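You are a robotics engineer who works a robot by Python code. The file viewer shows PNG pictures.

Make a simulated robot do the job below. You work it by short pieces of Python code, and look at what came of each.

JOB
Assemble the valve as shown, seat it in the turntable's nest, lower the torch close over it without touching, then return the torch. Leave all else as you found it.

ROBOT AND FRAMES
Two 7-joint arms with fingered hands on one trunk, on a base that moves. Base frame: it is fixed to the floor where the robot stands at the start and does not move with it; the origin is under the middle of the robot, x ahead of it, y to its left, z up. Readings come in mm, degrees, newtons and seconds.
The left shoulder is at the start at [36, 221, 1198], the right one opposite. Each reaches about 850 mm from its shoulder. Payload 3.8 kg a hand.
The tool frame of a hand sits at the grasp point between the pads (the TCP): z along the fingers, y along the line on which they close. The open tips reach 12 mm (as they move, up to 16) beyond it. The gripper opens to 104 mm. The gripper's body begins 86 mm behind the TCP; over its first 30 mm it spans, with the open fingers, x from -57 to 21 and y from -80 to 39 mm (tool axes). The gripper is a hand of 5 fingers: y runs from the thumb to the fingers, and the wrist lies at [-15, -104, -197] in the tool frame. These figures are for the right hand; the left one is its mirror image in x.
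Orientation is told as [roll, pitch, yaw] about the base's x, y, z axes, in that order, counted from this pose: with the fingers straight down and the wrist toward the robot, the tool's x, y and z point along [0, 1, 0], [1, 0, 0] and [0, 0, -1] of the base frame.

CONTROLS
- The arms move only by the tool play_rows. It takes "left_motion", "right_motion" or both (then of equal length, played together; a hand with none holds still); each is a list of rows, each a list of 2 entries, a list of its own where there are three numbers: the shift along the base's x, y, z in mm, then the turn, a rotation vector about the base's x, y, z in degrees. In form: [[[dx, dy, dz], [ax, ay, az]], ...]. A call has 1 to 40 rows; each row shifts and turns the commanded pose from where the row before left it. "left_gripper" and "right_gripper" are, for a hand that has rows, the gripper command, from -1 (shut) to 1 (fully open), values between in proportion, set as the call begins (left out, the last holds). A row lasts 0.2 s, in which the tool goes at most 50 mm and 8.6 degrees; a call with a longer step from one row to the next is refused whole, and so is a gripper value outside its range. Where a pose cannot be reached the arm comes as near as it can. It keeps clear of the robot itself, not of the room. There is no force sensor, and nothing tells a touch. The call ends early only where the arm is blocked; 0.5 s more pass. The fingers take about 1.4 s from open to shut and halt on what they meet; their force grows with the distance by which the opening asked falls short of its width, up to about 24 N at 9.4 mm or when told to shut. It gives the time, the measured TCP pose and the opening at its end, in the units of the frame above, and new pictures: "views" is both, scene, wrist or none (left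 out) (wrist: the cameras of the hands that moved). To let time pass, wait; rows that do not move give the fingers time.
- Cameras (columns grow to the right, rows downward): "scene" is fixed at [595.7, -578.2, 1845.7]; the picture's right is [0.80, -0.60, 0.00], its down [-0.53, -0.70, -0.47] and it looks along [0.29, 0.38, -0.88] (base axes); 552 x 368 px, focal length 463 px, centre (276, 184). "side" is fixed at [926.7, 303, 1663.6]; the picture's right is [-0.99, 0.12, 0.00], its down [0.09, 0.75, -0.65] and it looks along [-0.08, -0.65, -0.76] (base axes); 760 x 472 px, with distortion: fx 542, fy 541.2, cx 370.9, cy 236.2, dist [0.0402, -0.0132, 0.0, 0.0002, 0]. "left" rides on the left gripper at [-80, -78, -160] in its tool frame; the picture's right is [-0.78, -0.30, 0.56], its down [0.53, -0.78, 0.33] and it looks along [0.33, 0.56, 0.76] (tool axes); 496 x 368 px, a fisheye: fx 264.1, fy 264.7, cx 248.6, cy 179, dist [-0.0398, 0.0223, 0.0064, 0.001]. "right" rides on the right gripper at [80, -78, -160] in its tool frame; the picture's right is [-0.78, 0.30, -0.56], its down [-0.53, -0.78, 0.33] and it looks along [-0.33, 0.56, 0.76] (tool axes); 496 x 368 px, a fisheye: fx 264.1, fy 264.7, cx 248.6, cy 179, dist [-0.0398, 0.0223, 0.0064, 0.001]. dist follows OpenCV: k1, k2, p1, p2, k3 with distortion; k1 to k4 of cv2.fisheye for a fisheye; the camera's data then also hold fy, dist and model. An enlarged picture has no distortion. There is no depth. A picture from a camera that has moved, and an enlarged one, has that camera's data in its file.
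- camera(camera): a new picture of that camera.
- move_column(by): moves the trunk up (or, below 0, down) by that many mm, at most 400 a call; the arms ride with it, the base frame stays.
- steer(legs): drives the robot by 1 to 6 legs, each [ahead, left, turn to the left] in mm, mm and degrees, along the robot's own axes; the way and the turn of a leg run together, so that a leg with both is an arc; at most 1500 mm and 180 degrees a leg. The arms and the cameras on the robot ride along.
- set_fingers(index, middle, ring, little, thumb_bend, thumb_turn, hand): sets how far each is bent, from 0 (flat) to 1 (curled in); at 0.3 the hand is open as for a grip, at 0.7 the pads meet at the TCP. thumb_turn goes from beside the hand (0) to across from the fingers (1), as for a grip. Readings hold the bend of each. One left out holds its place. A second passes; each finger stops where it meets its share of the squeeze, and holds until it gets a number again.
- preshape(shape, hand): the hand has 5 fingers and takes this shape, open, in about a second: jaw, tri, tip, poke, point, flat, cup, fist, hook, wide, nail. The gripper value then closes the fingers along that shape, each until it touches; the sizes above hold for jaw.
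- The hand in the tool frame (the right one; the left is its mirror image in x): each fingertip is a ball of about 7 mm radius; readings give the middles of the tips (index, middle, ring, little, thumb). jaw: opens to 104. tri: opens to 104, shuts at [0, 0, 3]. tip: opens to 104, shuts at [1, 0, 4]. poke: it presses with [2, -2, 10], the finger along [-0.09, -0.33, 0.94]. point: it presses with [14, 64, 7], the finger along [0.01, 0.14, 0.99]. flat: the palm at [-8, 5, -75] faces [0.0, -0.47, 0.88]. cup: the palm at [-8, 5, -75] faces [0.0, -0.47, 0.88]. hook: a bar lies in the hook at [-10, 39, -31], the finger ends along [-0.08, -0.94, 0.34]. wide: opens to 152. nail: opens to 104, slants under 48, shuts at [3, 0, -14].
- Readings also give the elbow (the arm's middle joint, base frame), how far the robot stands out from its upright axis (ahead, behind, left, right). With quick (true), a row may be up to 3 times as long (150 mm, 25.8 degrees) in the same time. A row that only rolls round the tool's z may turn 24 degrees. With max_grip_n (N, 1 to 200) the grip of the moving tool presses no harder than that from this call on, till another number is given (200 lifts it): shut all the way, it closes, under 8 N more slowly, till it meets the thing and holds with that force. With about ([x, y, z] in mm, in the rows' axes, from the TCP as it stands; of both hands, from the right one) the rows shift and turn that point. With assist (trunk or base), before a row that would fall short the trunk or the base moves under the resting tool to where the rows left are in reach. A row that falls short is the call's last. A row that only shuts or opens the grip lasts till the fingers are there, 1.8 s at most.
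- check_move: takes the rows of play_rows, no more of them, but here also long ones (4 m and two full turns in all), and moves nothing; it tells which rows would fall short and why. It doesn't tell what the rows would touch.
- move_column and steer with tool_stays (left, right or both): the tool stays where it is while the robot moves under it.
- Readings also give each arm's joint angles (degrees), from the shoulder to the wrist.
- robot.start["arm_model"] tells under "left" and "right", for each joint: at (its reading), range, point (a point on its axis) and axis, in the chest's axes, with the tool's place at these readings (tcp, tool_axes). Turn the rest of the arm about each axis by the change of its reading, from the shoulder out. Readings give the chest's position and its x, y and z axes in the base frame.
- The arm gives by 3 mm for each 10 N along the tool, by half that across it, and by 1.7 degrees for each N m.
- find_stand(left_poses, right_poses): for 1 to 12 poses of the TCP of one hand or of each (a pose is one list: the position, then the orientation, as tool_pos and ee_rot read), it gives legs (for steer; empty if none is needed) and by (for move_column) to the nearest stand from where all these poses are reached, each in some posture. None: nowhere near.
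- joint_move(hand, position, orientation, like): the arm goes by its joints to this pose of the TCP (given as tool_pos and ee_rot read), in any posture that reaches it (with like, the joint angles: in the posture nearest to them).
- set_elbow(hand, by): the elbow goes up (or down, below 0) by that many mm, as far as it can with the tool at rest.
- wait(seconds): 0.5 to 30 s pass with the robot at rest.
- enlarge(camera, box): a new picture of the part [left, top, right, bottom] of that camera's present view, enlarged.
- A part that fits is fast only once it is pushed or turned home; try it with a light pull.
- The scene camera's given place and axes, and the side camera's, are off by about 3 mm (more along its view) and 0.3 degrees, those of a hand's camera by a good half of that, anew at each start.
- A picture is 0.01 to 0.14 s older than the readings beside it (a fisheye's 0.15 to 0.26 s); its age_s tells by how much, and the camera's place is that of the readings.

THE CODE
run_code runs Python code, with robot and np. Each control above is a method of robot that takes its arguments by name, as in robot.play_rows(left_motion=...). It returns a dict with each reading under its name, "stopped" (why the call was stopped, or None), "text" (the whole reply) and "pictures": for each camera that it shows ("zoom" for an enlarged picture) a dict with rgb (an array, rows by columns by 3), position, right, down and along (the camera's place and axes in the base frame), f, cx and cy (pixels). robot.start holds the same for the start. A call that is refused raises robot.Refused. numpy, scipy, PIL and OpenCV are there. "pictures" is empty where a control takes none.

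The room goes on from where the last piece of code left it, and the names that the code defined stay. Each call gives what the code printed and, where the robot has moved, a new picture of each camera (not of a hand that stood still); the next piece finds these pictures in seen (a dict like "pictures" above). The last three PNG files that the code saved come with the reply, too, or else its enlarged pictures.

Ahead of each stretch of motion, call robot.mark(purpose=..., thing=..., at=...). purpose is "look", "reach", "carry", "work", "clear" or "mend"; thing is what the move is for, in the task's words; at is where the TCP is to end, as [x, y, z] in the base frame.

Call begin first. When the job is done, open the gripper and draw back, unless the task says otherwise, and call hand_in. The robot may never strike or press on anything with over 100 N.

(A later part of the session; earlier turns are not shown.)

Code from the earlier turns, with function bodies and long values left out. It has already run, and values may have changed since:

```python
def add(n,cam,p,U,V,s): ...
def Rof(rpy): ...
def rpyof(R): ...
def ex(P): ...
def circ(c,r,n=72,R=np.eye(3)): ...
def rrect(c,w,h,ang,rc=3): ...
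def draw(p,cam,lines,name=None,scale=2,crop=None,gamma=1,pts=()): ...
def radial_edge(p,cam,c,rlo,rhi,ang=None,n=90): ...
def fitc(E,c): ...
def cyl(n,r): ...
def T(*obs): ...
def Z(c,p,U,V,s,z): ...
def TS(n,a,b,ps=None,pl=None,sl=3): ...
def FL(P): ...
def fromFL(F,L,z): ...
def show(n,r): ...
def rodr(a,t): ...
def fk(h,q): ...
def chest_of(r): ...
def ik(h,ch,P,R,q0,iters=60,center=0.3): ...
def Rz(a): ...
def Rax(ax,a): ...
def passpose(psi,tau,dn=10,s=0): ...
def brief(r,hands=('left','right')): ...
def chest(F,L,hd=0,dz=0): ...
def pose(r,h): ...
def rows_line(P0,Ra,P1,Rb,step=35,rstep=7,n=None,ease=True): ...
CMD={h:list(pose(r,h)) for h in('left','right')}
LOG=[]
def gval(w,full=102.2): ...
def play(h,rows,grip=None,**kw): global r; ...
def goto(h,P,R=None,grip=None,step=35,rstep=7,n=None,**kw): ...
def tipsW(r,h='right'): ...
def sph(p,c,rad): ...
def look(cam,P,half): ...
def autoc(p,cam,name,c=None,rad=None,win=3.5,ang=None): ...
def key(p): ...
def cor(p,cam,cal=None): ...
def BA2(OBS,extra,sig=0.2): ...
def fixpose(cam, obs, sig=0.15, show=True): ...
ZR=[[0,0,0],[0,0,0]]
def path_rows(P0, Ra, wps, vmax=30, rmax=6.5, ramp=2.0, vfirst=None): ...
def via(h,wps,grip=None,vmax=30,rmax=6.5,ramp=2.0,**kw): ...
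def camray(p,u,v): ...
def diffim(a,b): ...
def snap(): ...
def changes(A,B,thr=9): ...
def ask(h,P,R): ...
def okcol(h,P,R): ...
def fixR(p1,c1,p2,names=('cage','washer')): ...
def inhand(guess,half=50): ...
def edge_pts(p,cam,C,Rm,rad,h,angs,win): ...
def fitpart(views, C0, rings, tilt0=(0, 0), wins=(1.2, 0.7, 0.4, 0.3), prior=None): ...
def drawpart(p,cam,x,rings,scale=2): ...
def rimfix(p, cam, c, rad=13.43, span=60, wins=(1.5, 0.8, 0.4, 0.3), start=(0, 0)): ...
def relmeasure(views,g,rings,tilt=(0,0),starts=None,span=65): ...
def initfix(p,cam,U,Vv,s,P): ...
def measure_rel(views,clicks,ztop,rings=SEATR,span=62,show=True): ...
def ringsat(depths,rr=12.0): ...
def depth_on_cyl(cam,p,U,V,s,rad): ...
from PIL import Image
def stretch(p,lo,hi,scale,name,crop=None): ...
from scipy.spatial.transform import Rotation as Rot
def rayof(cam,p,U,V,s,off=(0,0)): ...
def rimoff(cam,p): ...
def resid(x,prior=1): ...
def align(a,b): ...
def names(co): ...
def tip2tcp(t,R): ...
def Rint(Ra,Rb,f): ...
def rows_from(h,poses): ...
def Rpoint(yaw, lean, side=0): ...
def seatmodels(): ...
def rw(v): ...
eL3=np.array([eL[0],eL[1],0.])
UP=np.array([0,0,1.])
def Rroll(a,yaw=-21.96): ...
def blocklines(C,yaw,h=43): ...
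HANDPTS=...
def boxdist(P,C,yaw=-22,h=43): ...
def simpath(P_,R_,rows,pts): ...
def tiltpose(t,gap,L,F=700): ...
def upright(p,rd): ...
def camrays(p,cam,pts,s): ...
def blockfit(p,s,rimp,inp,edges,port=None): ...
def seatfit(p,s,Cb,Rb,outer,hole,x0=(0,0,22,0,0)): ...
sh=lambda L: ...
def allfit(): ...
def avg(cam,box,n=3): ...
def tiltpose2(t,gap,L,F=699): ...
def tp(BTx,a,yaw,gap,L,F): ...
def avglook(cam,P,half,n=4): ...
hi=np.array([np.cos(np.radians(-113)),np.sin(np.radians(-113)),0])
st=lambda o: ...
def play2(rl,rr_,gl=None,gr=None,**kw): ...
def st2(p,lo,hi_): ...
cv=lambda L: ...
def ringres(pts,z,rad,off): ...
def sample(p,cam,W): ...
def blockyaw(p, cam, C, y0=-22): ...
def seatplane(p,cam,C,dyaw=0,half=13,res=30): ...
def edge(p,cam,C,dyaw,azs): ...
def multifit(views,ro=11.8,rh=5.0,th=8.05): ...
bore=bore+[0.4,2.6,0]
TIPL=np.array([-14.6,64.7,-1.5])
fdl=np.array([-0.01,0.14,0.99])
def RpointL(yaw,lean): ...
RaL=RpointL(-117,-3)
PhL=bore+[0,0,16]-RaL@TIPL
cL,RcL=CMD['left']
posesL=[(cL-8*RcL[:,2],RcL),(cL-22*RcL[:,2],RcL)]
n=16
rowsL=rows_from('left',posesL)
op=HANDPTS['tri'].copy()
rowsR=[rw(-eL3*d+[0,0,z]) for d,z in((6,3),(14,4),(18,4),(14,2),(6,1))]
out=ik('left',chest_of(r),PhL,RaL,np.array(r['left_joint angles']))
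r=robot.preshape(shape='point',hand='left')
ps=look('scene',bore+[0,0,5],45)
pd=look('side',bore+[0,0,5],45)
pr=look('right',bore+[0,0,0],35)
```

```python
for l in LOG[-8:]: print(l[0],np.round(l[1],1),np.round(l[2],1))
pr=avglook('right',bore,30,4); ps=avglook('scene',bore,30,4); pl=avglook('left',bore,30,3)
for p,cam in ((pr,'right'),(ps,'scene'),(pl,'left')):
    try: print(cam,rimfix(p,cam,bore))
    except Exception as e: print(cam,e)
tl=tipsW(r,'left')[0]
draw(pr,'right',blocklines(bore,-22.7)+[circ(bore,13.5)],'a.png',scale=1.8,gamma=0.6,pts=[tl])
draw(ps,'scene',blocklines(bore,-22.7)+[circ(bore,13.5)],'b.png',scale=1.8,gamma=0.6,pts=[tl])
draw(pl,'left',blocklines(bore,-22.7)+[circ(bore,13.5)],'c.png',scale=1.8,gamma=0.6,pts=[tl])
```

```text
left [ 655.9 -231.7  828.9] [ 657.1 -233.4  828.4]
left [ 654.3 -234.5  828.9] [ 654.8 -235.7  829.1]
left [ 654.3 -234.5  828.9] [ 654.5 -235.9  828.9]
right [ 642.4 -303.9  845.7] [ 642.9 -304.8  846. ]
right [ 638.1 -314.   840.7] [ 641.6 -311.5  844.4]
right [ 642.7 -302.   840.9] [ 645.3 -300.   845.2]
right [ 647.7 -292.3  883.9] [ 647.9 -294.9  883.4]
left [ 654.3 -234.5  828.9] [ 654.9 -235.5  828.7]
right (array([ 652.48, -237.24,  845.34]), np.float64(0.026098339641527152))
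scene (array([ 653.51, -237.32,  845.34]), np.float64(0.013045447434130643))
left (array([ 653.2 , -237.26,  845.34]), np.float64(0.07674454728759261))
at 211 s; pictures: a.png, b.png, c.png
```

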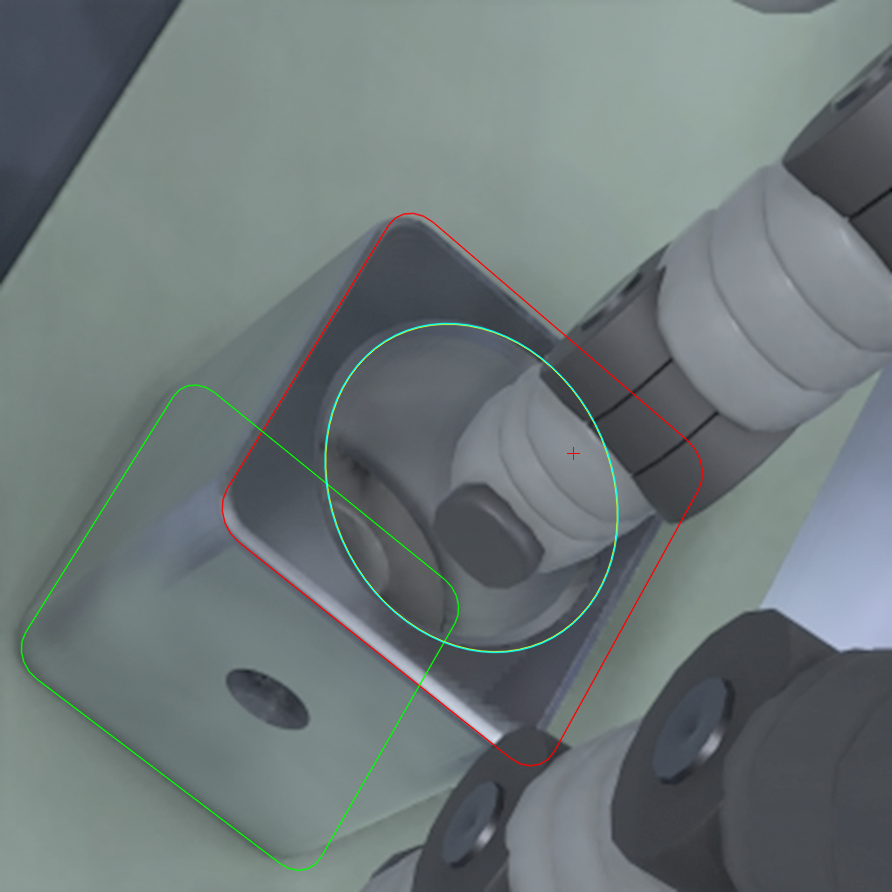

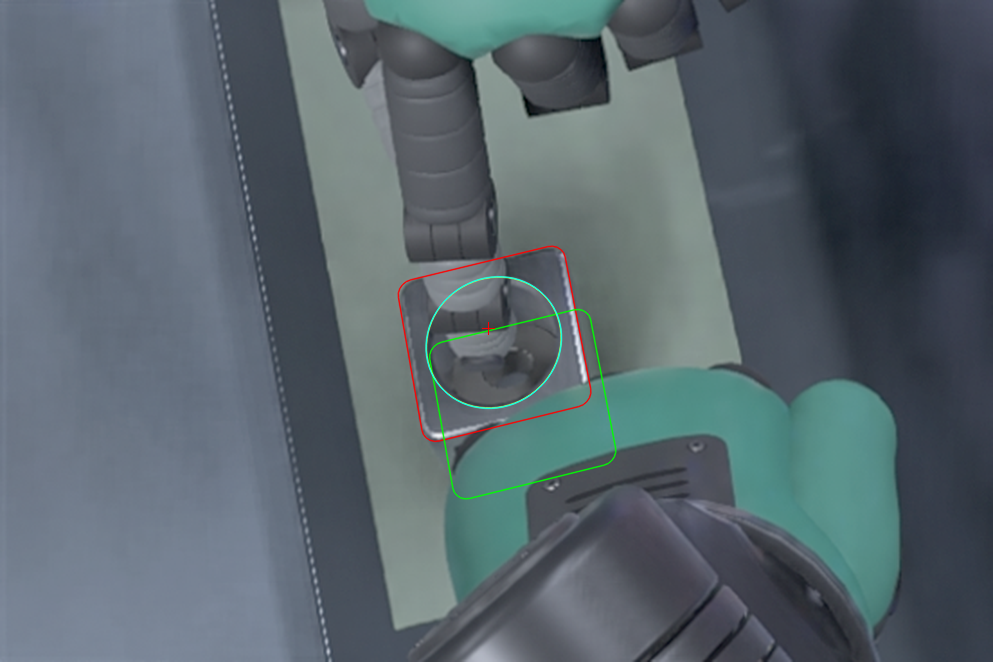

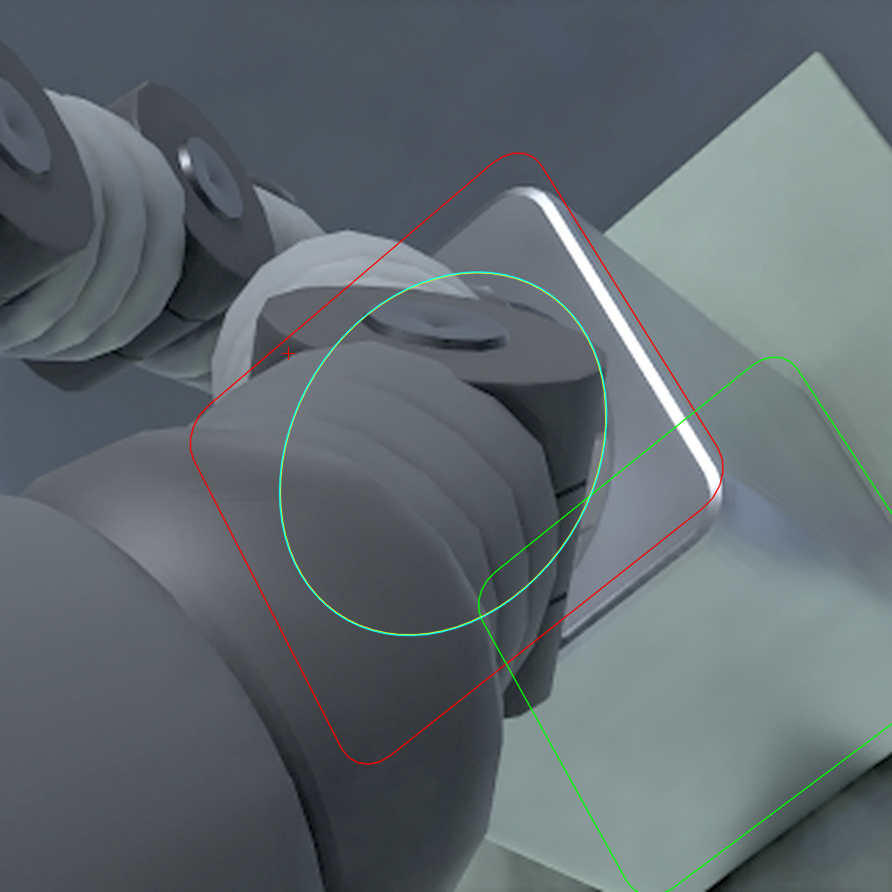

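```python
Pl,Rl=pose(r,'left'); tl=Pl+Rl@TIPL; print(tl, tipsW(r,'left')[0], 'finger dir',Rl@fdl)
pr=avglook('right',tl+[0,0,-2],16,4); ps=avglook('scene',tl,16,6)
side=np.cross(UP,hi)
def sph(p,cam,c,rad):
    q=cor(p,cam); v=c-q['position']; v/=np.linalg.norm(v); a=np.cross(v,UP); a/=np.linalg.norm(a); b=np.cross(v,a)
    t=np.linspace(0,2*np.pi,60); return c+rad*(np.outer(np.cos(t),a)+np.outer(np.sin(t),b))
def grid(c): 
    return [np.array([c+hi*d+UP*z for z in(-10,0)]) for d in (3,5,7)]+[np.array([c+hi*d+UP*z for d in(0,8)]) for z in (-4,-7,-10)]
off=np.array([652.48,-237.24,845.34])-bore
draw(pr,'right',[sph(pr,'right',tl+off,7)]+grid(tl+off),'a.png',scale=1.8,gamma=0.6,pts=[tl+off])
draw(ps,'scene',[sph(ps,'scene',tl,7)]+grid(tl),'b.png',scale=1.8,gamma=0.6,pts=[tl])
for p,cam in((pr,'right'),(ps,'scene')):
    v=tl-cor(p,cam)['position']; v/=np.linalg.norm(v); print(cam,v@hi,v@side,v[2])
```

```text
[ 653.75 -237.44  861.7 ] [ 653.29 -239.89  861.59] finger dir [-0.02 -0.04 -1.  ]
right -0.5478089130361462 0.24176610517120875 -0.8009085748002078
scene -0.3225165636711017 -0.07932553799041639 -0.9432340776182311
at 211 s; pictures: a.png, b.png
```

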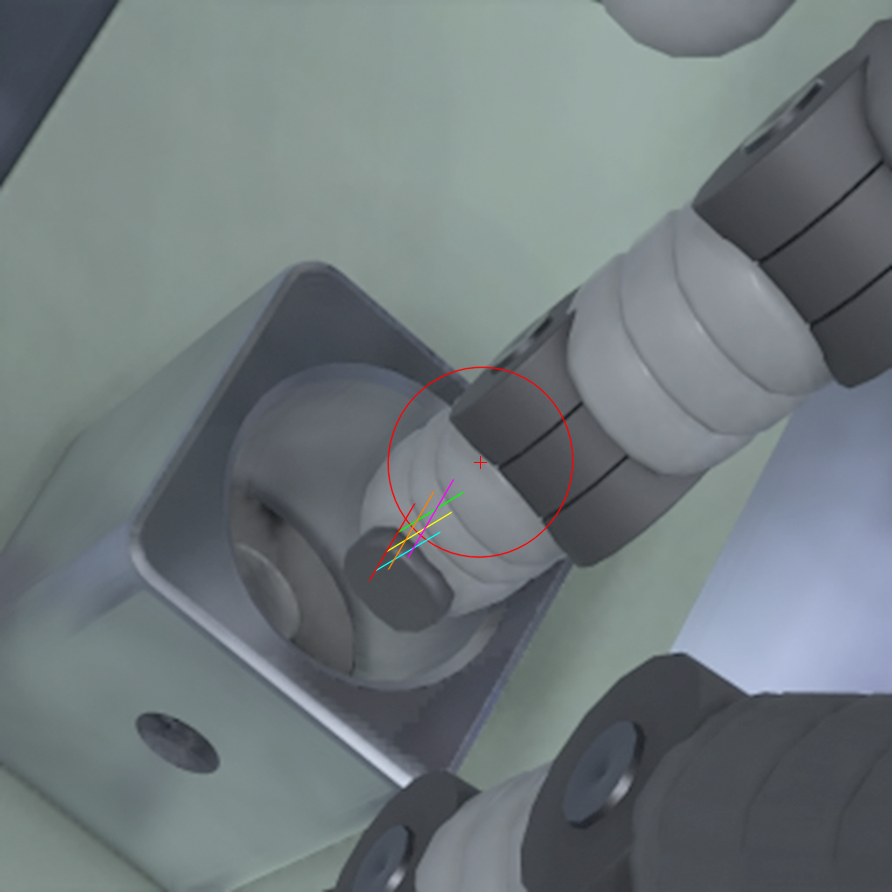

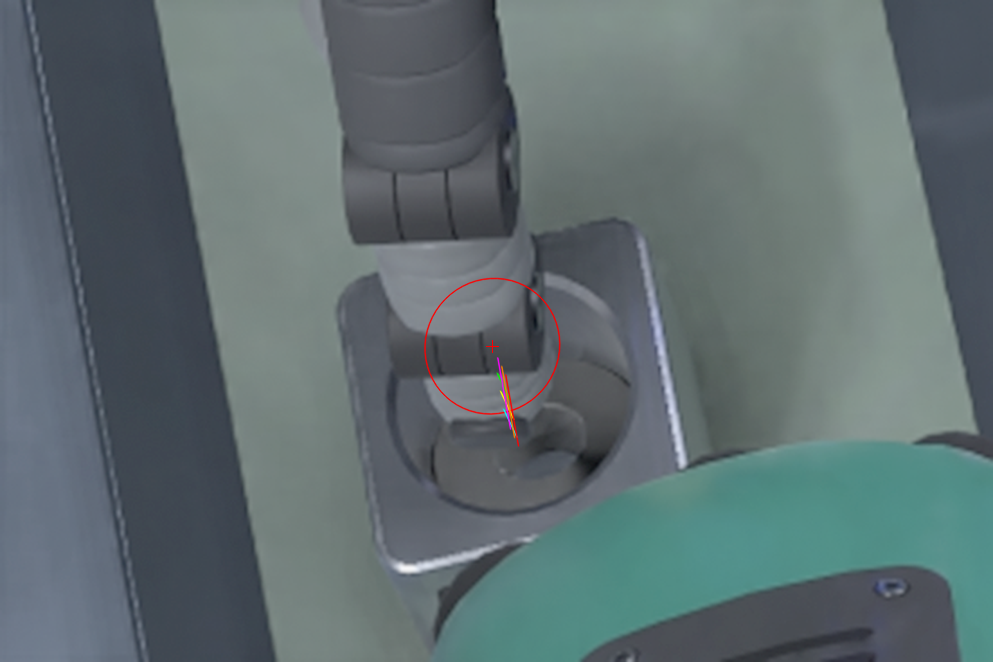

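```python
def tri2(obs):
    A=np.zeros((3,3)); b=np.zeros(3); rays=[]
    for p,cam,uv,s,off_ in obs:
        o,D=camrays(p,cam,[uv],s); o=o-off_; d=D[0]/np.linalg.norm(D[0]); M=np.eye(3)-np.outer(d,d); A+=M; b+=M@o; rays.append((o,M))
    X=np.linalg.solve(A,b); return X,[round(float(np.linalg.norm(M@(X-o))),2) for o,M in rays]
for nm,a,b in (('ball',(457,515),(488,375)),('nail prox',(422,555),(488,421)),('nail dist',(376,600),(492,445)),('hinge top',(520,445),(463,355))):
    X,e=tri2([(pr,'right',a,1.8,off),(ps,'scene',b,1.8,np.zeros(3))]); d=X-bore
    print(nm,np.round(X,1),e,'hi',round(d@hi,1),'side',round(d@side,1),'z',round(d[2],1))
for i in range(6):
    rr=robot.camera(camera='scene'); d=tipsW(rr,'left')[0]-bore; print(np.round([d@hi,d@side,d[2]],1),rr['left_fingertips'][0])
print(r['text'])
```

```text
ball [ 652. -241.  862.] [1.16, 1.16] hi 4.0 side -0.0 z 16.6
nail prox [ 649.2 -245.2  862.4] [1.09, 1.09] hi 9.0 side -0.9 z 17.0
nail dist [ 648.6 -246.6  857. ] [1.82, 1.82] hi 10.5 side -1.0 z 11.6
hinge top [ 650.2 -240.9  873.8] [0.35, 0.35] hi 4.6 side -1.7 z 28.4
Traceback (most recent call last):
  File "code145", line 10, in <module>
    rr=robot.camera(camera='scene'); d=tipsW(rr,'left')[0]-bore; print(np.round([d@hi,d@side,d[2]],1),rr['left_fingertips'][0])
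                                       ~~~~~^^^^^^^^^^^
  File "code26", line 3, in tipsW
    P,R=pose(r,h); return P+np.array(r[h+'_fingertips'])@R.T
        ~~~~^^^^^
  File "code21", line 5, in pose
    def pose(r,h): return np.array(r[h+'_tool_pos']),Rof(r[h+'_ee_rot'])
                                   ~^^^^^^^^^^^^^^^
KeyError: 'left_tool_pos'
at 211 s; pictures: none, as the robot has not moved
```

```python
print(r['left_fingertips'])
TIPL2=TIPL+Rl.T@(3.2*hi)
bore=np.array([653.52,-237.33,845.34])
def tcpL(h_,s_,z_,R=RaL): return bore+hi*h_+side*s_+UP*z_-R@TIPL2
def stL(r):
    P,R=pose(r,'left'); d=P-CMD['left'][0]; w=np.degrees(Rot.from_matrix(R@CMD['left'][1].T).as_rotvec())
    t=tipsW(r,'left')[0]-bore; tm=P+R@TIPL2-bore
    print(' defl hi/side/z',np.round([d@hi,d@side,d[2]],1),'rot about hi/side/z',np.round([w@hi,w@side,w[2]],1),'| tip read',np.round([t@hi,t@side,t[2]],1),'rigid',np.round([tm@hi,tm@side,tm[2]],1),'F~',round(d[2]/0.3),'bend',r.get('left_finger_bend',r.get('left_fingers')))
stL(r)
robot.mark(purpose='mend',thing='tilted seat in the valve block',at=[float(v) for v in tcpL(5,0,-16)])
rows=rows_from('left',[(tcpL(*a),RaL) for a in((3.2,0,11),(3.3,0,2),(3.9,0,-5),(4.8,0,-10),(5.0,0,-13),(4.8,0,-15.5))])
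r=play('left',rows); stL(r)
print([k for k in r.keys()])
pr=avglook('right',bore,24,3); ps=avglook('scene',bore,24,4)
draw(pr,'right',[circ(bore+off,13.5)],'a.png',scale=1.5,gamma=0.6)
draw(ps,'scene',[circ(bore,13.5)],'b.png',scale=1.5,gamma=0.6)
```

```text
[[-13.9, 67.1, -1.6], [9.9, -7.3, -52.0], [25.3, -11.3, -57.5], [36.3, -9.8, -62.1], [-17.3, 33.0, -26.8]]
 defl hi/side/z [-0.   0.   0.5] rot about hi/side/z [-0.1  0.2  0.2] | tip read [ 2.4  0.8 16.3] rigid [ 3.2  0.3 16.4] F~ 2 bend None
t 212.7 stop None | cmd [ 695.2  -187.88  834.18] [   0.58    5.05 -116.96] | read [ 695.5 -190.   836.6] [0.6, 5.0, -116.9] gap 96.2
 tips [[-13.4, 61.5, 0.3], [9.6, -6.7, -57.1], [25.5, -10.1, -62.9], [37.0, -10.2, -66.5], [-17.9, 31.7, -27.5]] q [45.0, 9.9, -72.3, 68.2, 69.3, -56.8, -49.5]
 defl hi/side/z [1.8 1.1 2.4] rot about hi/side/z [ 0.  -0.1  0.1] | tip read [  0.2   2.6 -14.5] rigid [  6.7   1.2 -13. ] F~ 8 bend None
['stopped', 'text', 'clock', 'left_tool_pos', 'left_ee_rot', 'left_finger_gap', 'left_shape', 'left_bend', 'left_fingertips', 'left_joint angles', 'left_elbow', 'right_tool_pos', 'right_ee_rot', 'right_finger_gap', 'right_shape', 'right_bend', 'right_fingertips', 'right_joint angles', 'right_elbow', "left joints allow a turn about the tool's z of", 'trunk travel left (down, up)', 'robot x, y, heading', 'stands out', 'chest position', 'chest axes', 'pictures']
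at 213 s; pictures: scene, left, side, a.png, b.png
```

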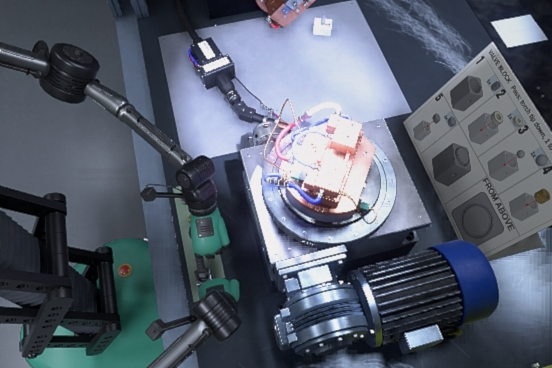

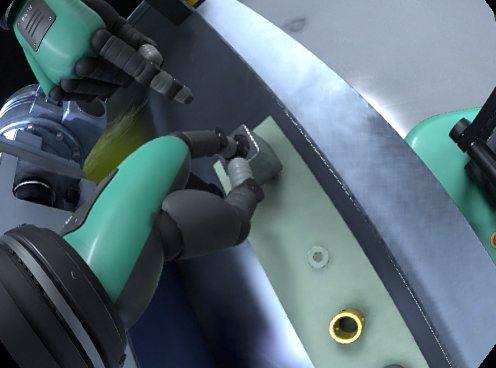

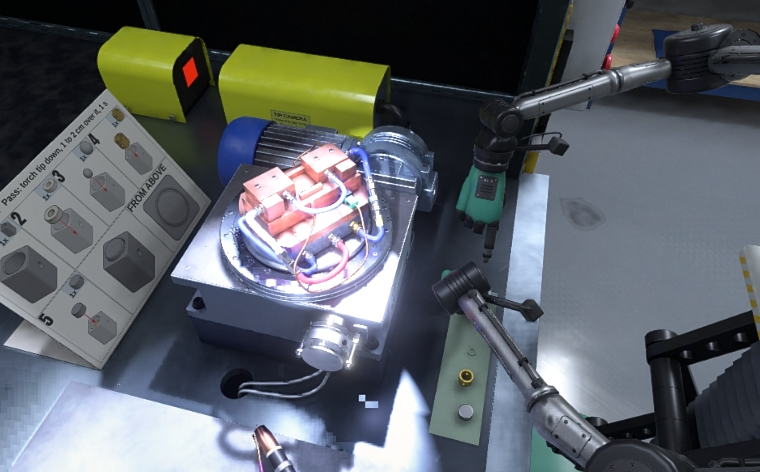

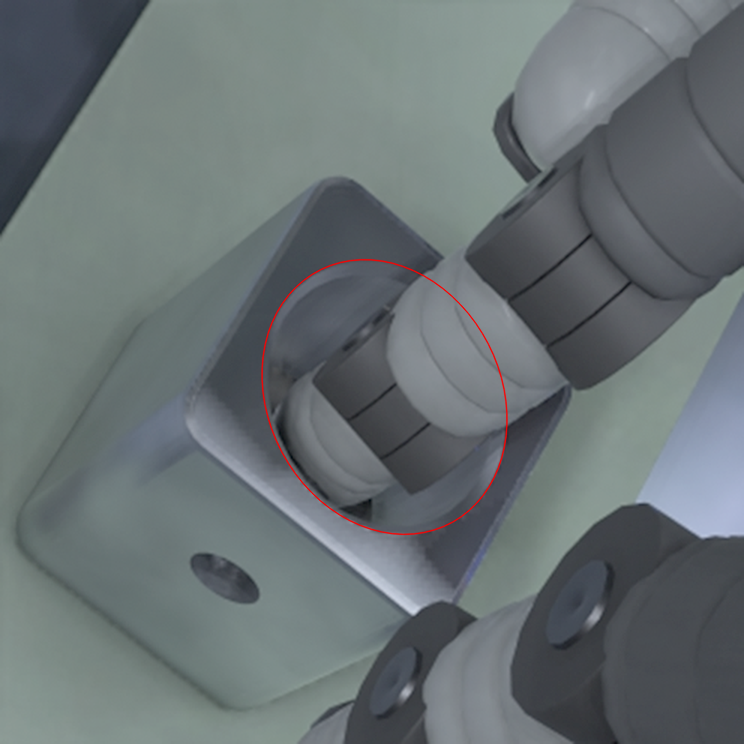

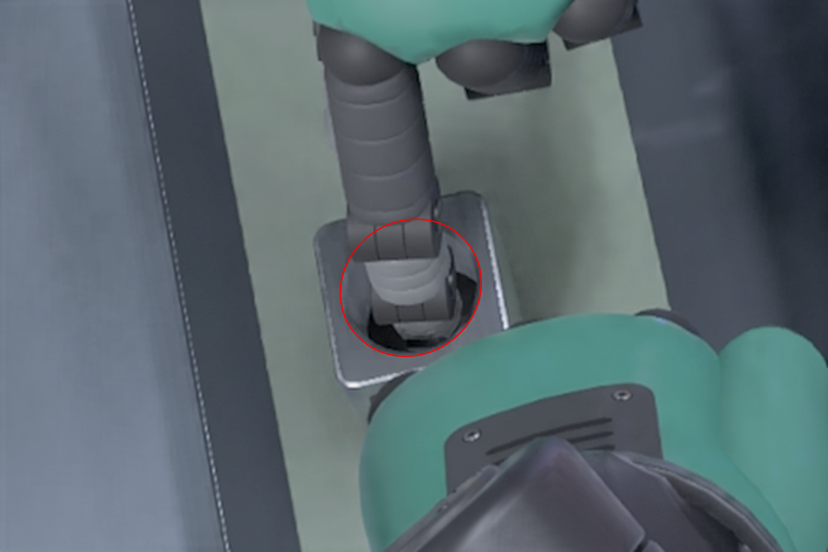

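```python
print(fdl, r['left_bend'])
TIPL2=TIPL.copy()
robot.mark(purpose='mend',thing='tilted seat in the valve block',at=[float(v) for v in tcpL(5.6,0,-16)])
rows=rows_from('left',[(tcpL(*a),RaL) for a in((2.2,-0.3,-10.5),(4.6,-0.6,-9.0),(5.2,-0.6,-10.5),(5.4,-0.6,-13),(5.8,-0.6,-16))])
r=play('left',rows); stL(r); print(r['left_bend'])
pr=avglook('right',bore,24,3); ps=avglook('scene',bore,24,4)
print(rimfix(ps,'scene',bore))
draw(pr,'right',[circ(bore+off,13.5)],'a.png',scale=1.5,gamma=0.6)
draw(ps,'scene',[circ(bore,13.5)],'b.png',scale=1.5,gamma=0.6)
```

```text
[-0.01  0.14  0.99] [0.29, 1.0, 1.0, 1.0, 1.0, 0.87]
t 214.2 stop None | cmd [ 693.   -191.51  833.69] [   0.58    5.05 -116.96] | read [ 693.8 -192.2  835.7] [0.3, 4.6, -116.8] gap 0.0
 tips [[-14.5, 64.2, 0.1], [9.6, -6.7, -57.1], [25.5, -10.1, -62.9], [37.0, -10.2, -66.5], [-17.9, 31.7, -27.5]] q [44.8, 9.5, -72.1, 67.7, 69.4, -56.5, -49.8]
 defl hi/side/z [0.3 1.  2. ] rot about hi/side/z [-0.3 -0.4  0.2] | tip read [  5.6   0.7 -15. ] rigid [  6.2   0.6 -13.4] F~ 7 bend None
[0.28, 1.0, 1.0, 1.0, 1.0, 0.87]
(array([ 653.49, -237.67,  845.34]), np.float64(0.01545268644334063))
at 214 s; pictures: scene, left, side, a.png, b.png
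```

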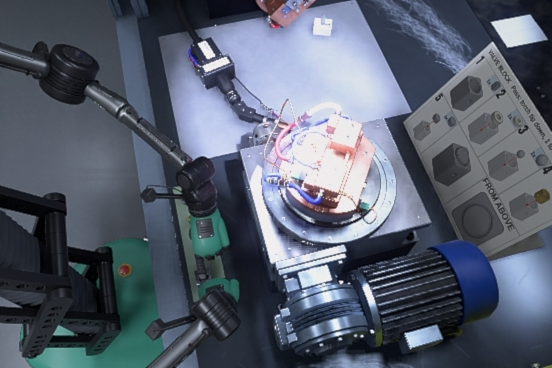

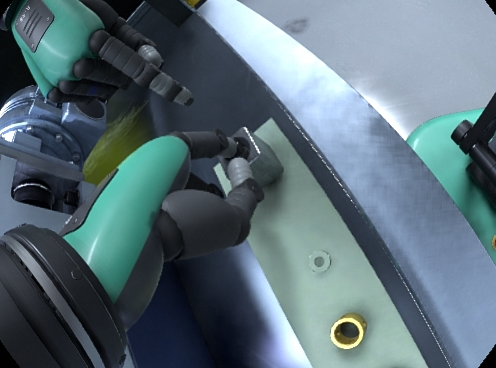

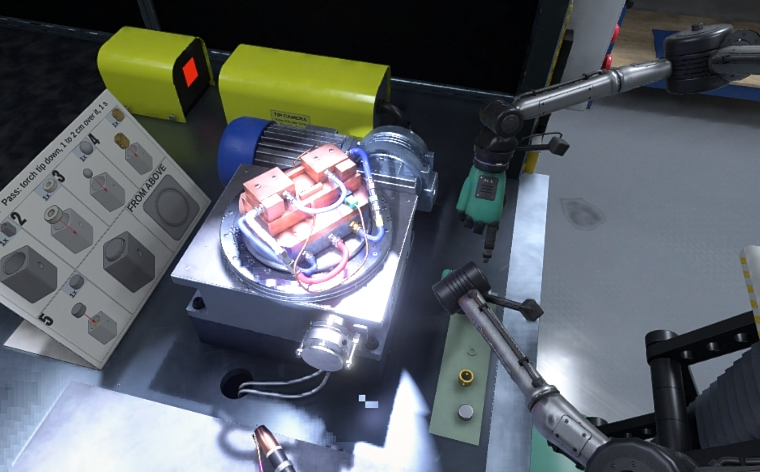

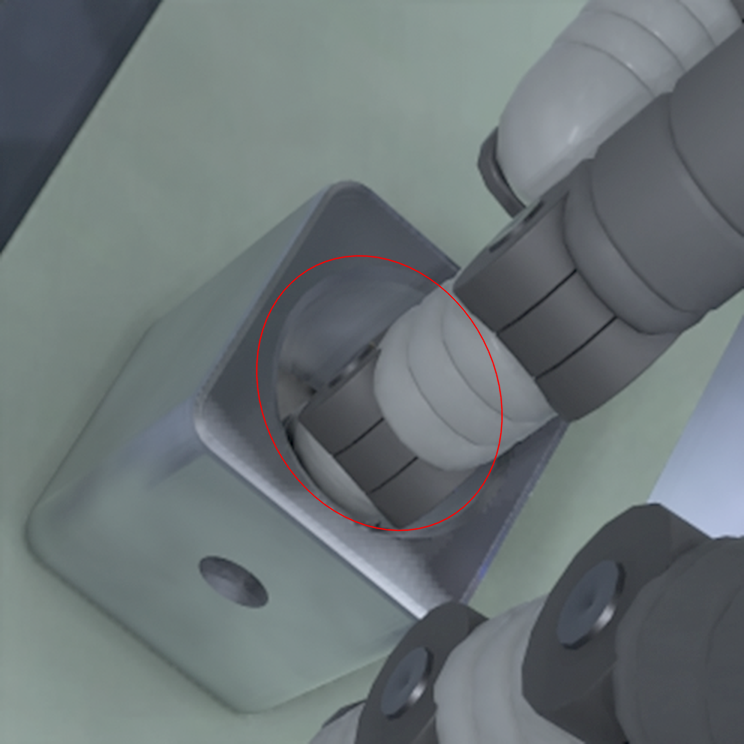

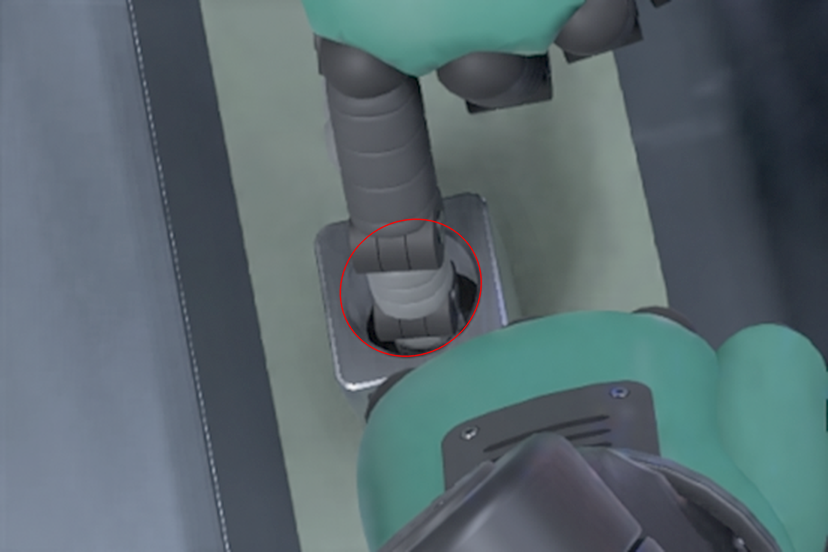

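```python
bore=np.array([653.49,-237.67,845.34])
cR,e=rimfix(pr,'right',bore,start=(0,0)); print(cR,e)
def fing(p,cam,c0,hh,zz): return [circ(c0,13.45)]+[sph(p,cam,c0+hi*hh+UP*z_,7.1) for z_ in (zz,)]+[circ(c0+hi*hh+UP*(zz+k),7.1) for k in (0,5)]
draw(pr,'right',fing(pr,'right',cR,5.3,-13.0),'a.png',scale=2.2,gamma=0.55,crop=(250,250,950,950))
draw(ps,'scene',fing(ps,'scene',bore,5.3,-13.0),'b.png',scale=4,gamma=0.55,crop=(750,450,1450,1100))
```

```text
[ 654.56 -237.61  845.34] 0.0338471188431181
at 214 s; pictures: a.png, b.png
```

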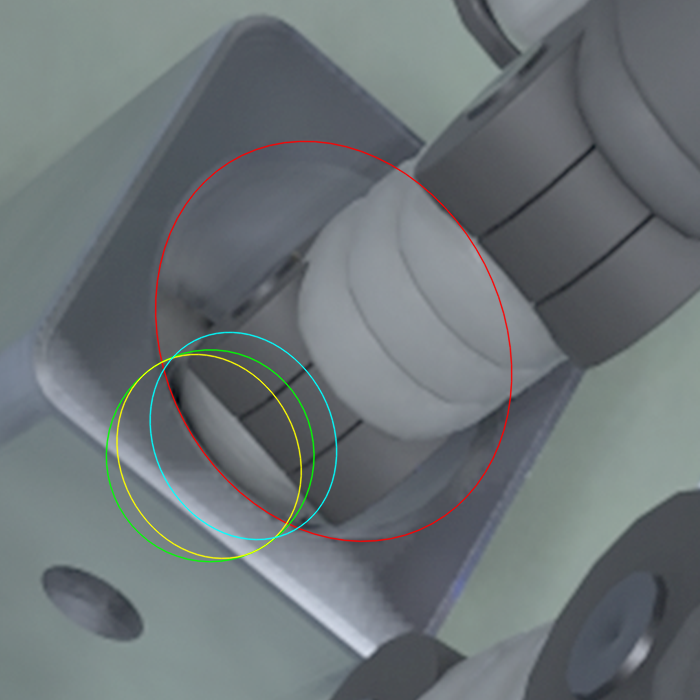

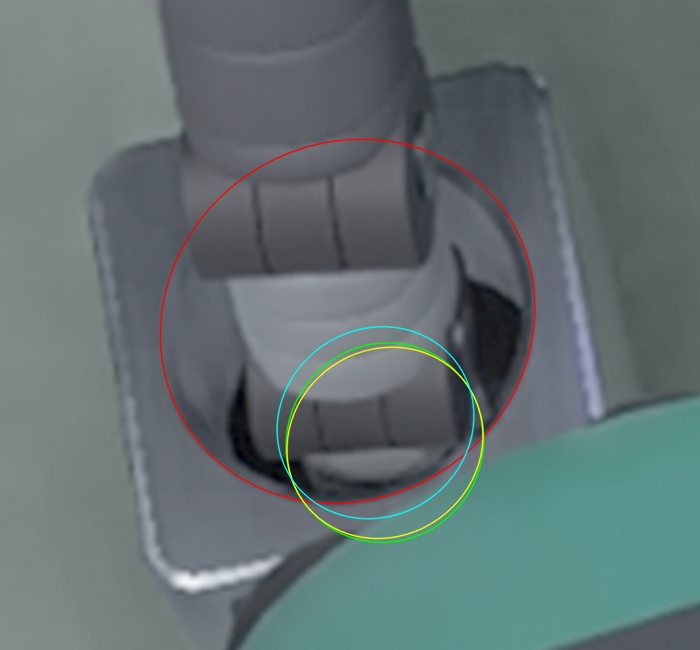

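```python
robot.mark(purpose='mend',thing='tilted seat in the valve block',at=[float(v) for v in tcpL(5.2,-0.6,-25)])
ps_old=ps; pr_old=pr
rows=rows_from('left',[(tcpL(*a),RaL) for a in((5.4,-0.7,-19),(5.3,-0.8,-22),(5.2,-0.9,-25))])
r=play('left',rows); stL(r); print(r['left_bend'])
pr=avglook('right',bore,24,3); ps=avglook('scene',bore,24,4)
cS=rimfix(ps,'scene',bore)[0]; cR=rimfix(pr,'right',bore)[0]; print(cS,cR)
draw(pr,'right',fing(pr,'right',cR,5.3,-13.0),'a.png',scale=2.2,gamma=0.55,crop=(250,250,950,950))
draw(ps,'scene',fing(ps,'scene',cS,5.3,-13.0),'b.png',scale=4,gamma=0.55,crop=(750,450,1450,1100))
```

```text
t 215.1 stop None | cmd [ 692.93 -191.18  824.69] [   0.58    5.05 -116.96] | read [ 693.4 -193.2  833.9] [0.4, 3.1, -116.6] gap 95.8
 tips [[-14.1, 63.2, 0.7], [9.6, -6.7, -57.1], [25.5, -10.1, -62.9], [37.0, -10.2, -66.5], [-17.9, 31.7, -27.5]] q [44.2, 9.3, -71.4, 66.7, 70.6, -55.6, -51.8]
 defl hi/side/z [1.7 1.2 9.2] rot about hi/side/z [-0.3 -1.9  0.4] | tip read [  5.5   1.3 -15.7] rigid [  7.1   0.7 -13.5] F~ 31 bend None
[0.29, 1.0, 1.0, 1.0, 1.0, 0.87]
[ 653.76 -237.95  845.34] [ 652.65 -238.78  845.34]
at 215 s; pictures: scene, left, side, a.png, b.png
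```

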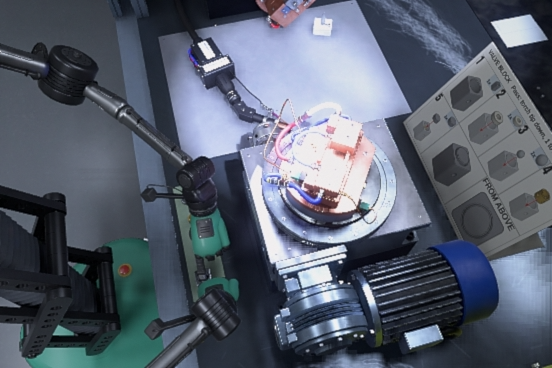

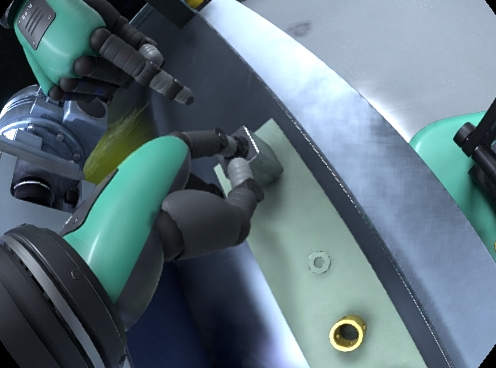

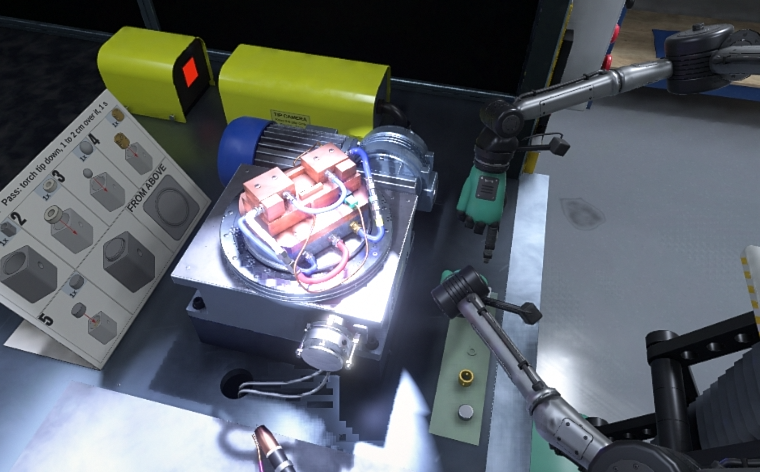

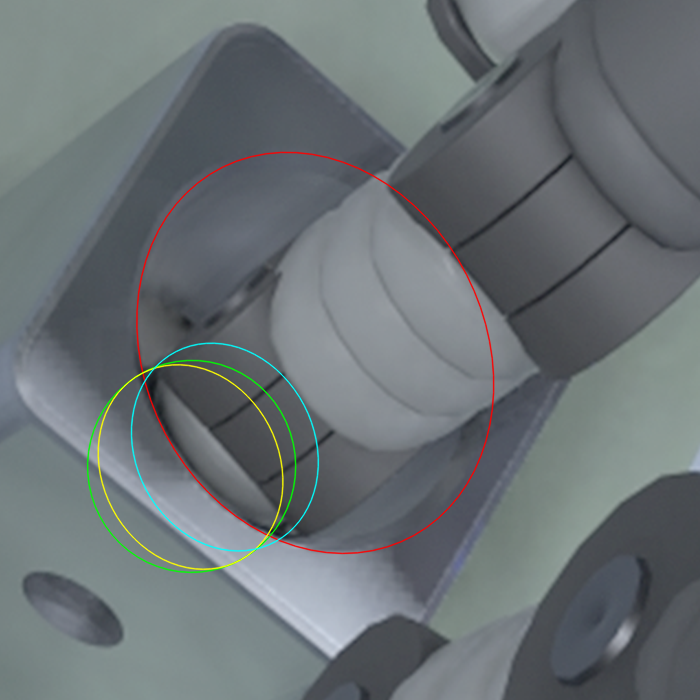

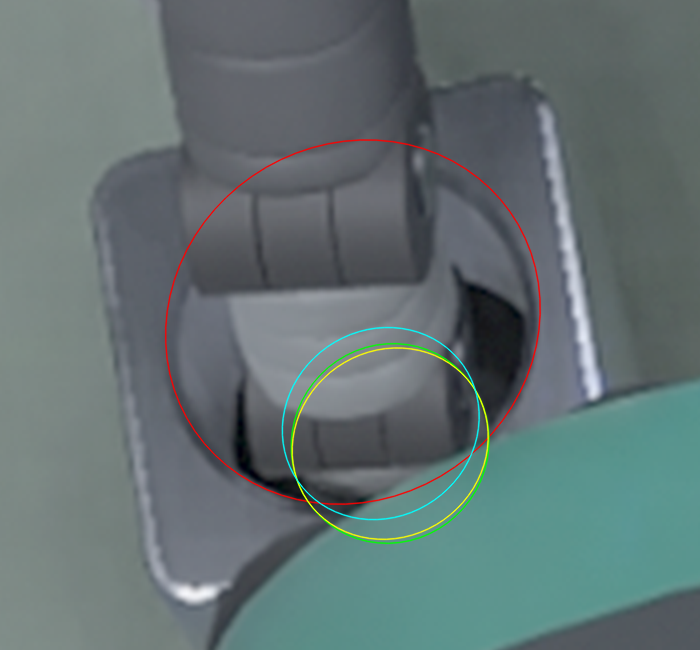

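```python
robot.mark(purpose='mend',thing='tilted seat in the valve block',at=[float(v) for v in tcpL(3.8,-1.3,-34)])
rows=rows_from('left',[(tcpL(*a),RaL) for a in((4.7,-1.0,-28),(4.2,-1.2,-31),(3.8,-1.3,-34))])
r=play('left',rows); stL(r); print(r['left_bend'])
pr=avglook('right',bore,24,3); ps=avglook('scene',bore,24,4)
cS=rimfix(ps,'scene',bore)[0]; cR=rimfix(pr,'right',bore)[0]; print(cS,cR)
draw(pr,'right',fing(pr,'right',cR,5.3,-13.0),'a.png',scale=2.2,gamma=0.55,crop=(150,150,1050,1050))
draw(ps,'scene',fing(ps,'scene',cS,5.3,-13.0),'b.png',scale=4,gamma=0.55,crop=(750,450,1450,1100))
```

```text
t 216.2 stop None | cmd [ 693.11 -189.73  815.69] [   0.58    5.05 -116.96] | read [ 694.9 -193.2  830.6] [0.5, 1.6, -116.9] gap 0.0
 tips [[-15.7, 64.2, -0.5], [9.6, -6.7, -57.1], [25.5, -10.1, -62.9], [37.0, -10.2, -66.5], [-17.9, 31.7, -27.5]] q [43.5, 9.4, -70.5, 65.7, 72.2, -54.8, -54.3]
 defl hi/side/z [ 2.5  3.  14.9] rot about hi/side/z [-0.3 -3.4  0.1] | tip read [  5.9   0.7 -16.2] rigid [  6.5   1.8 -15.2] F~ 50 bend None
[0.28, 1.0, 1.0, 1.0, 1.0, 0.87]
[ 653.48 -237.95  845.34] [ 653.17 -238.74  845.34]
at 216 s; pictures: scene, left, side, a.png, b.png
```

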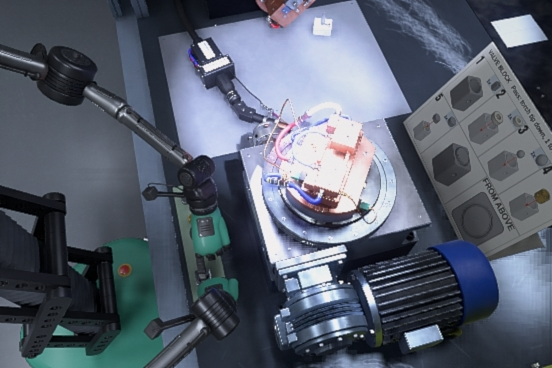

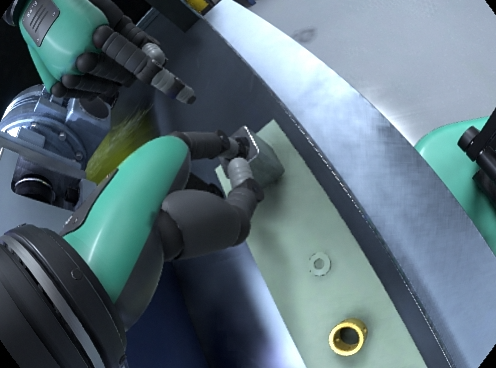

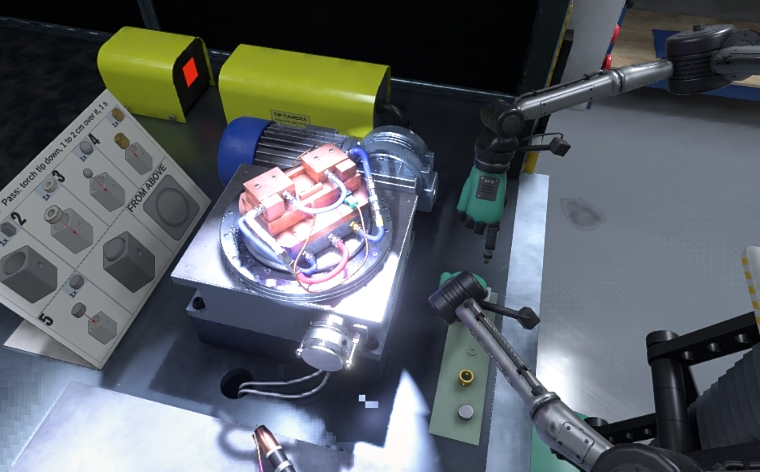

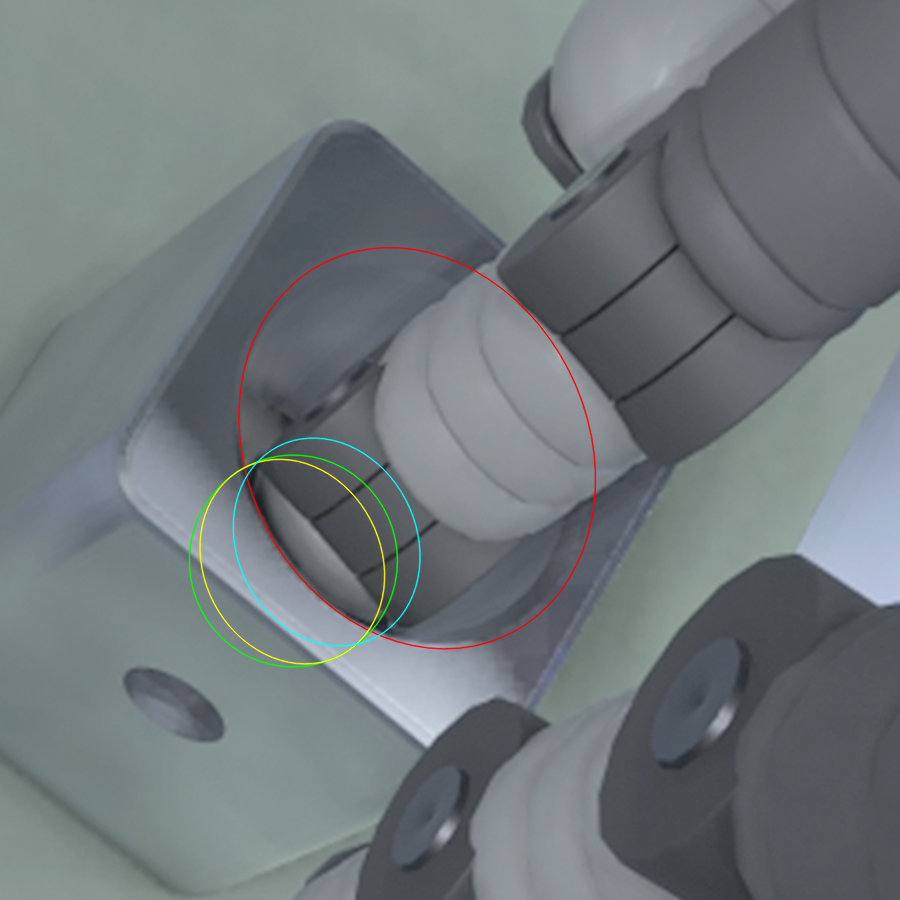

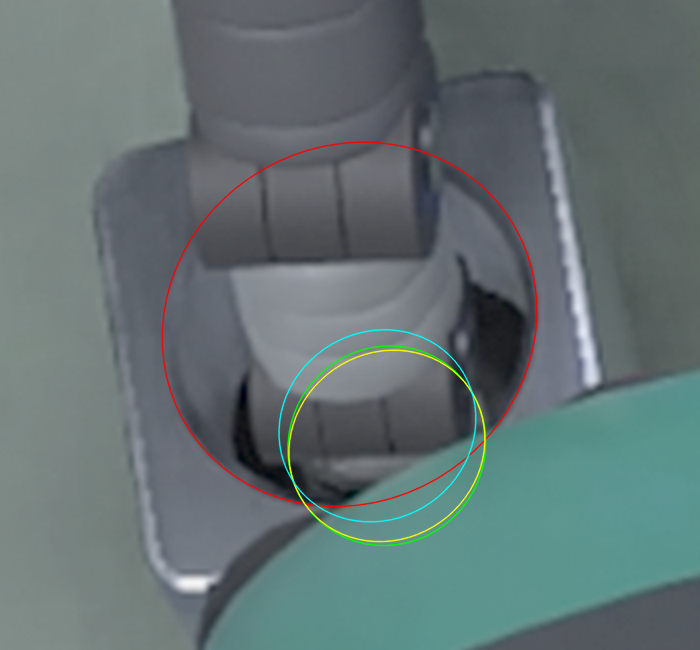

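```python
robot.mark(purpose='mend',thing='tilted seat in the valve block',at=[float(v) for v in tcpL(2.4,-2.0,-43)])
rows=rows_from('left',[(tcpL(*a),RaL) for a in((3.3,-1.6,-37),(2.8,-1.8,-40),(2.4,-2.0,-43))])
r=play('left',rows); stL(r); print(r['left_bend'])
pr=avglook('right',bore,24,3); ps=avglook('scene',bore,24,4)
cS=rimfix(ps,'scene',bore)[0]; cR=rimfix(pr,'right',bore)[0]; print(cS,cR)
draw(pr,'right',fing(pr,'right',cR,5.3,-13.0),'a.png',scale=2.2,gamma=0.55,crop=(150,150,1050,1050))
draw(ps,'scene',fing(ps,'scene',cS,5.3,-13.0),'b.png',scale=4,gamma=0.55,crop=(750,450,1450,1100))
```

```text
t 217.2 stop None | cmd [ 693.01 -188.17  806.69] [   0.58    5.05 -116.96] | read [ 694.3 -191.9  827.1] [0.4, 0.3, -116.8] gap 0.0
 tips [[-13.8, 63.8, 0.1], [9.6, -6.7, -57.1], [25.5, -10.1, -62.9], [37.0, -10.2, -66.5], [-17.9, 31.7, -27.5]] q [42.7, 9.6, -69.7, 65.1, 73.7, -54.0, -56.7]
 defl hi/side/z [ 2.9  2.6 20.4] rot about hi/side/z [-0.5 -4.7  0.2] | tip read [  4.7   1.7 -18.8] rigid [  5.5   0.8 -17.2] F~ 68 bend None
[0.27, 1.0, 1.0, 1.0, 1.0, 0.87]
[ 653.37 -237.98  845.34] [ 653.95 -239.69  845.34]
at 217 s; pictures: scene, side, a.png, b.png
```

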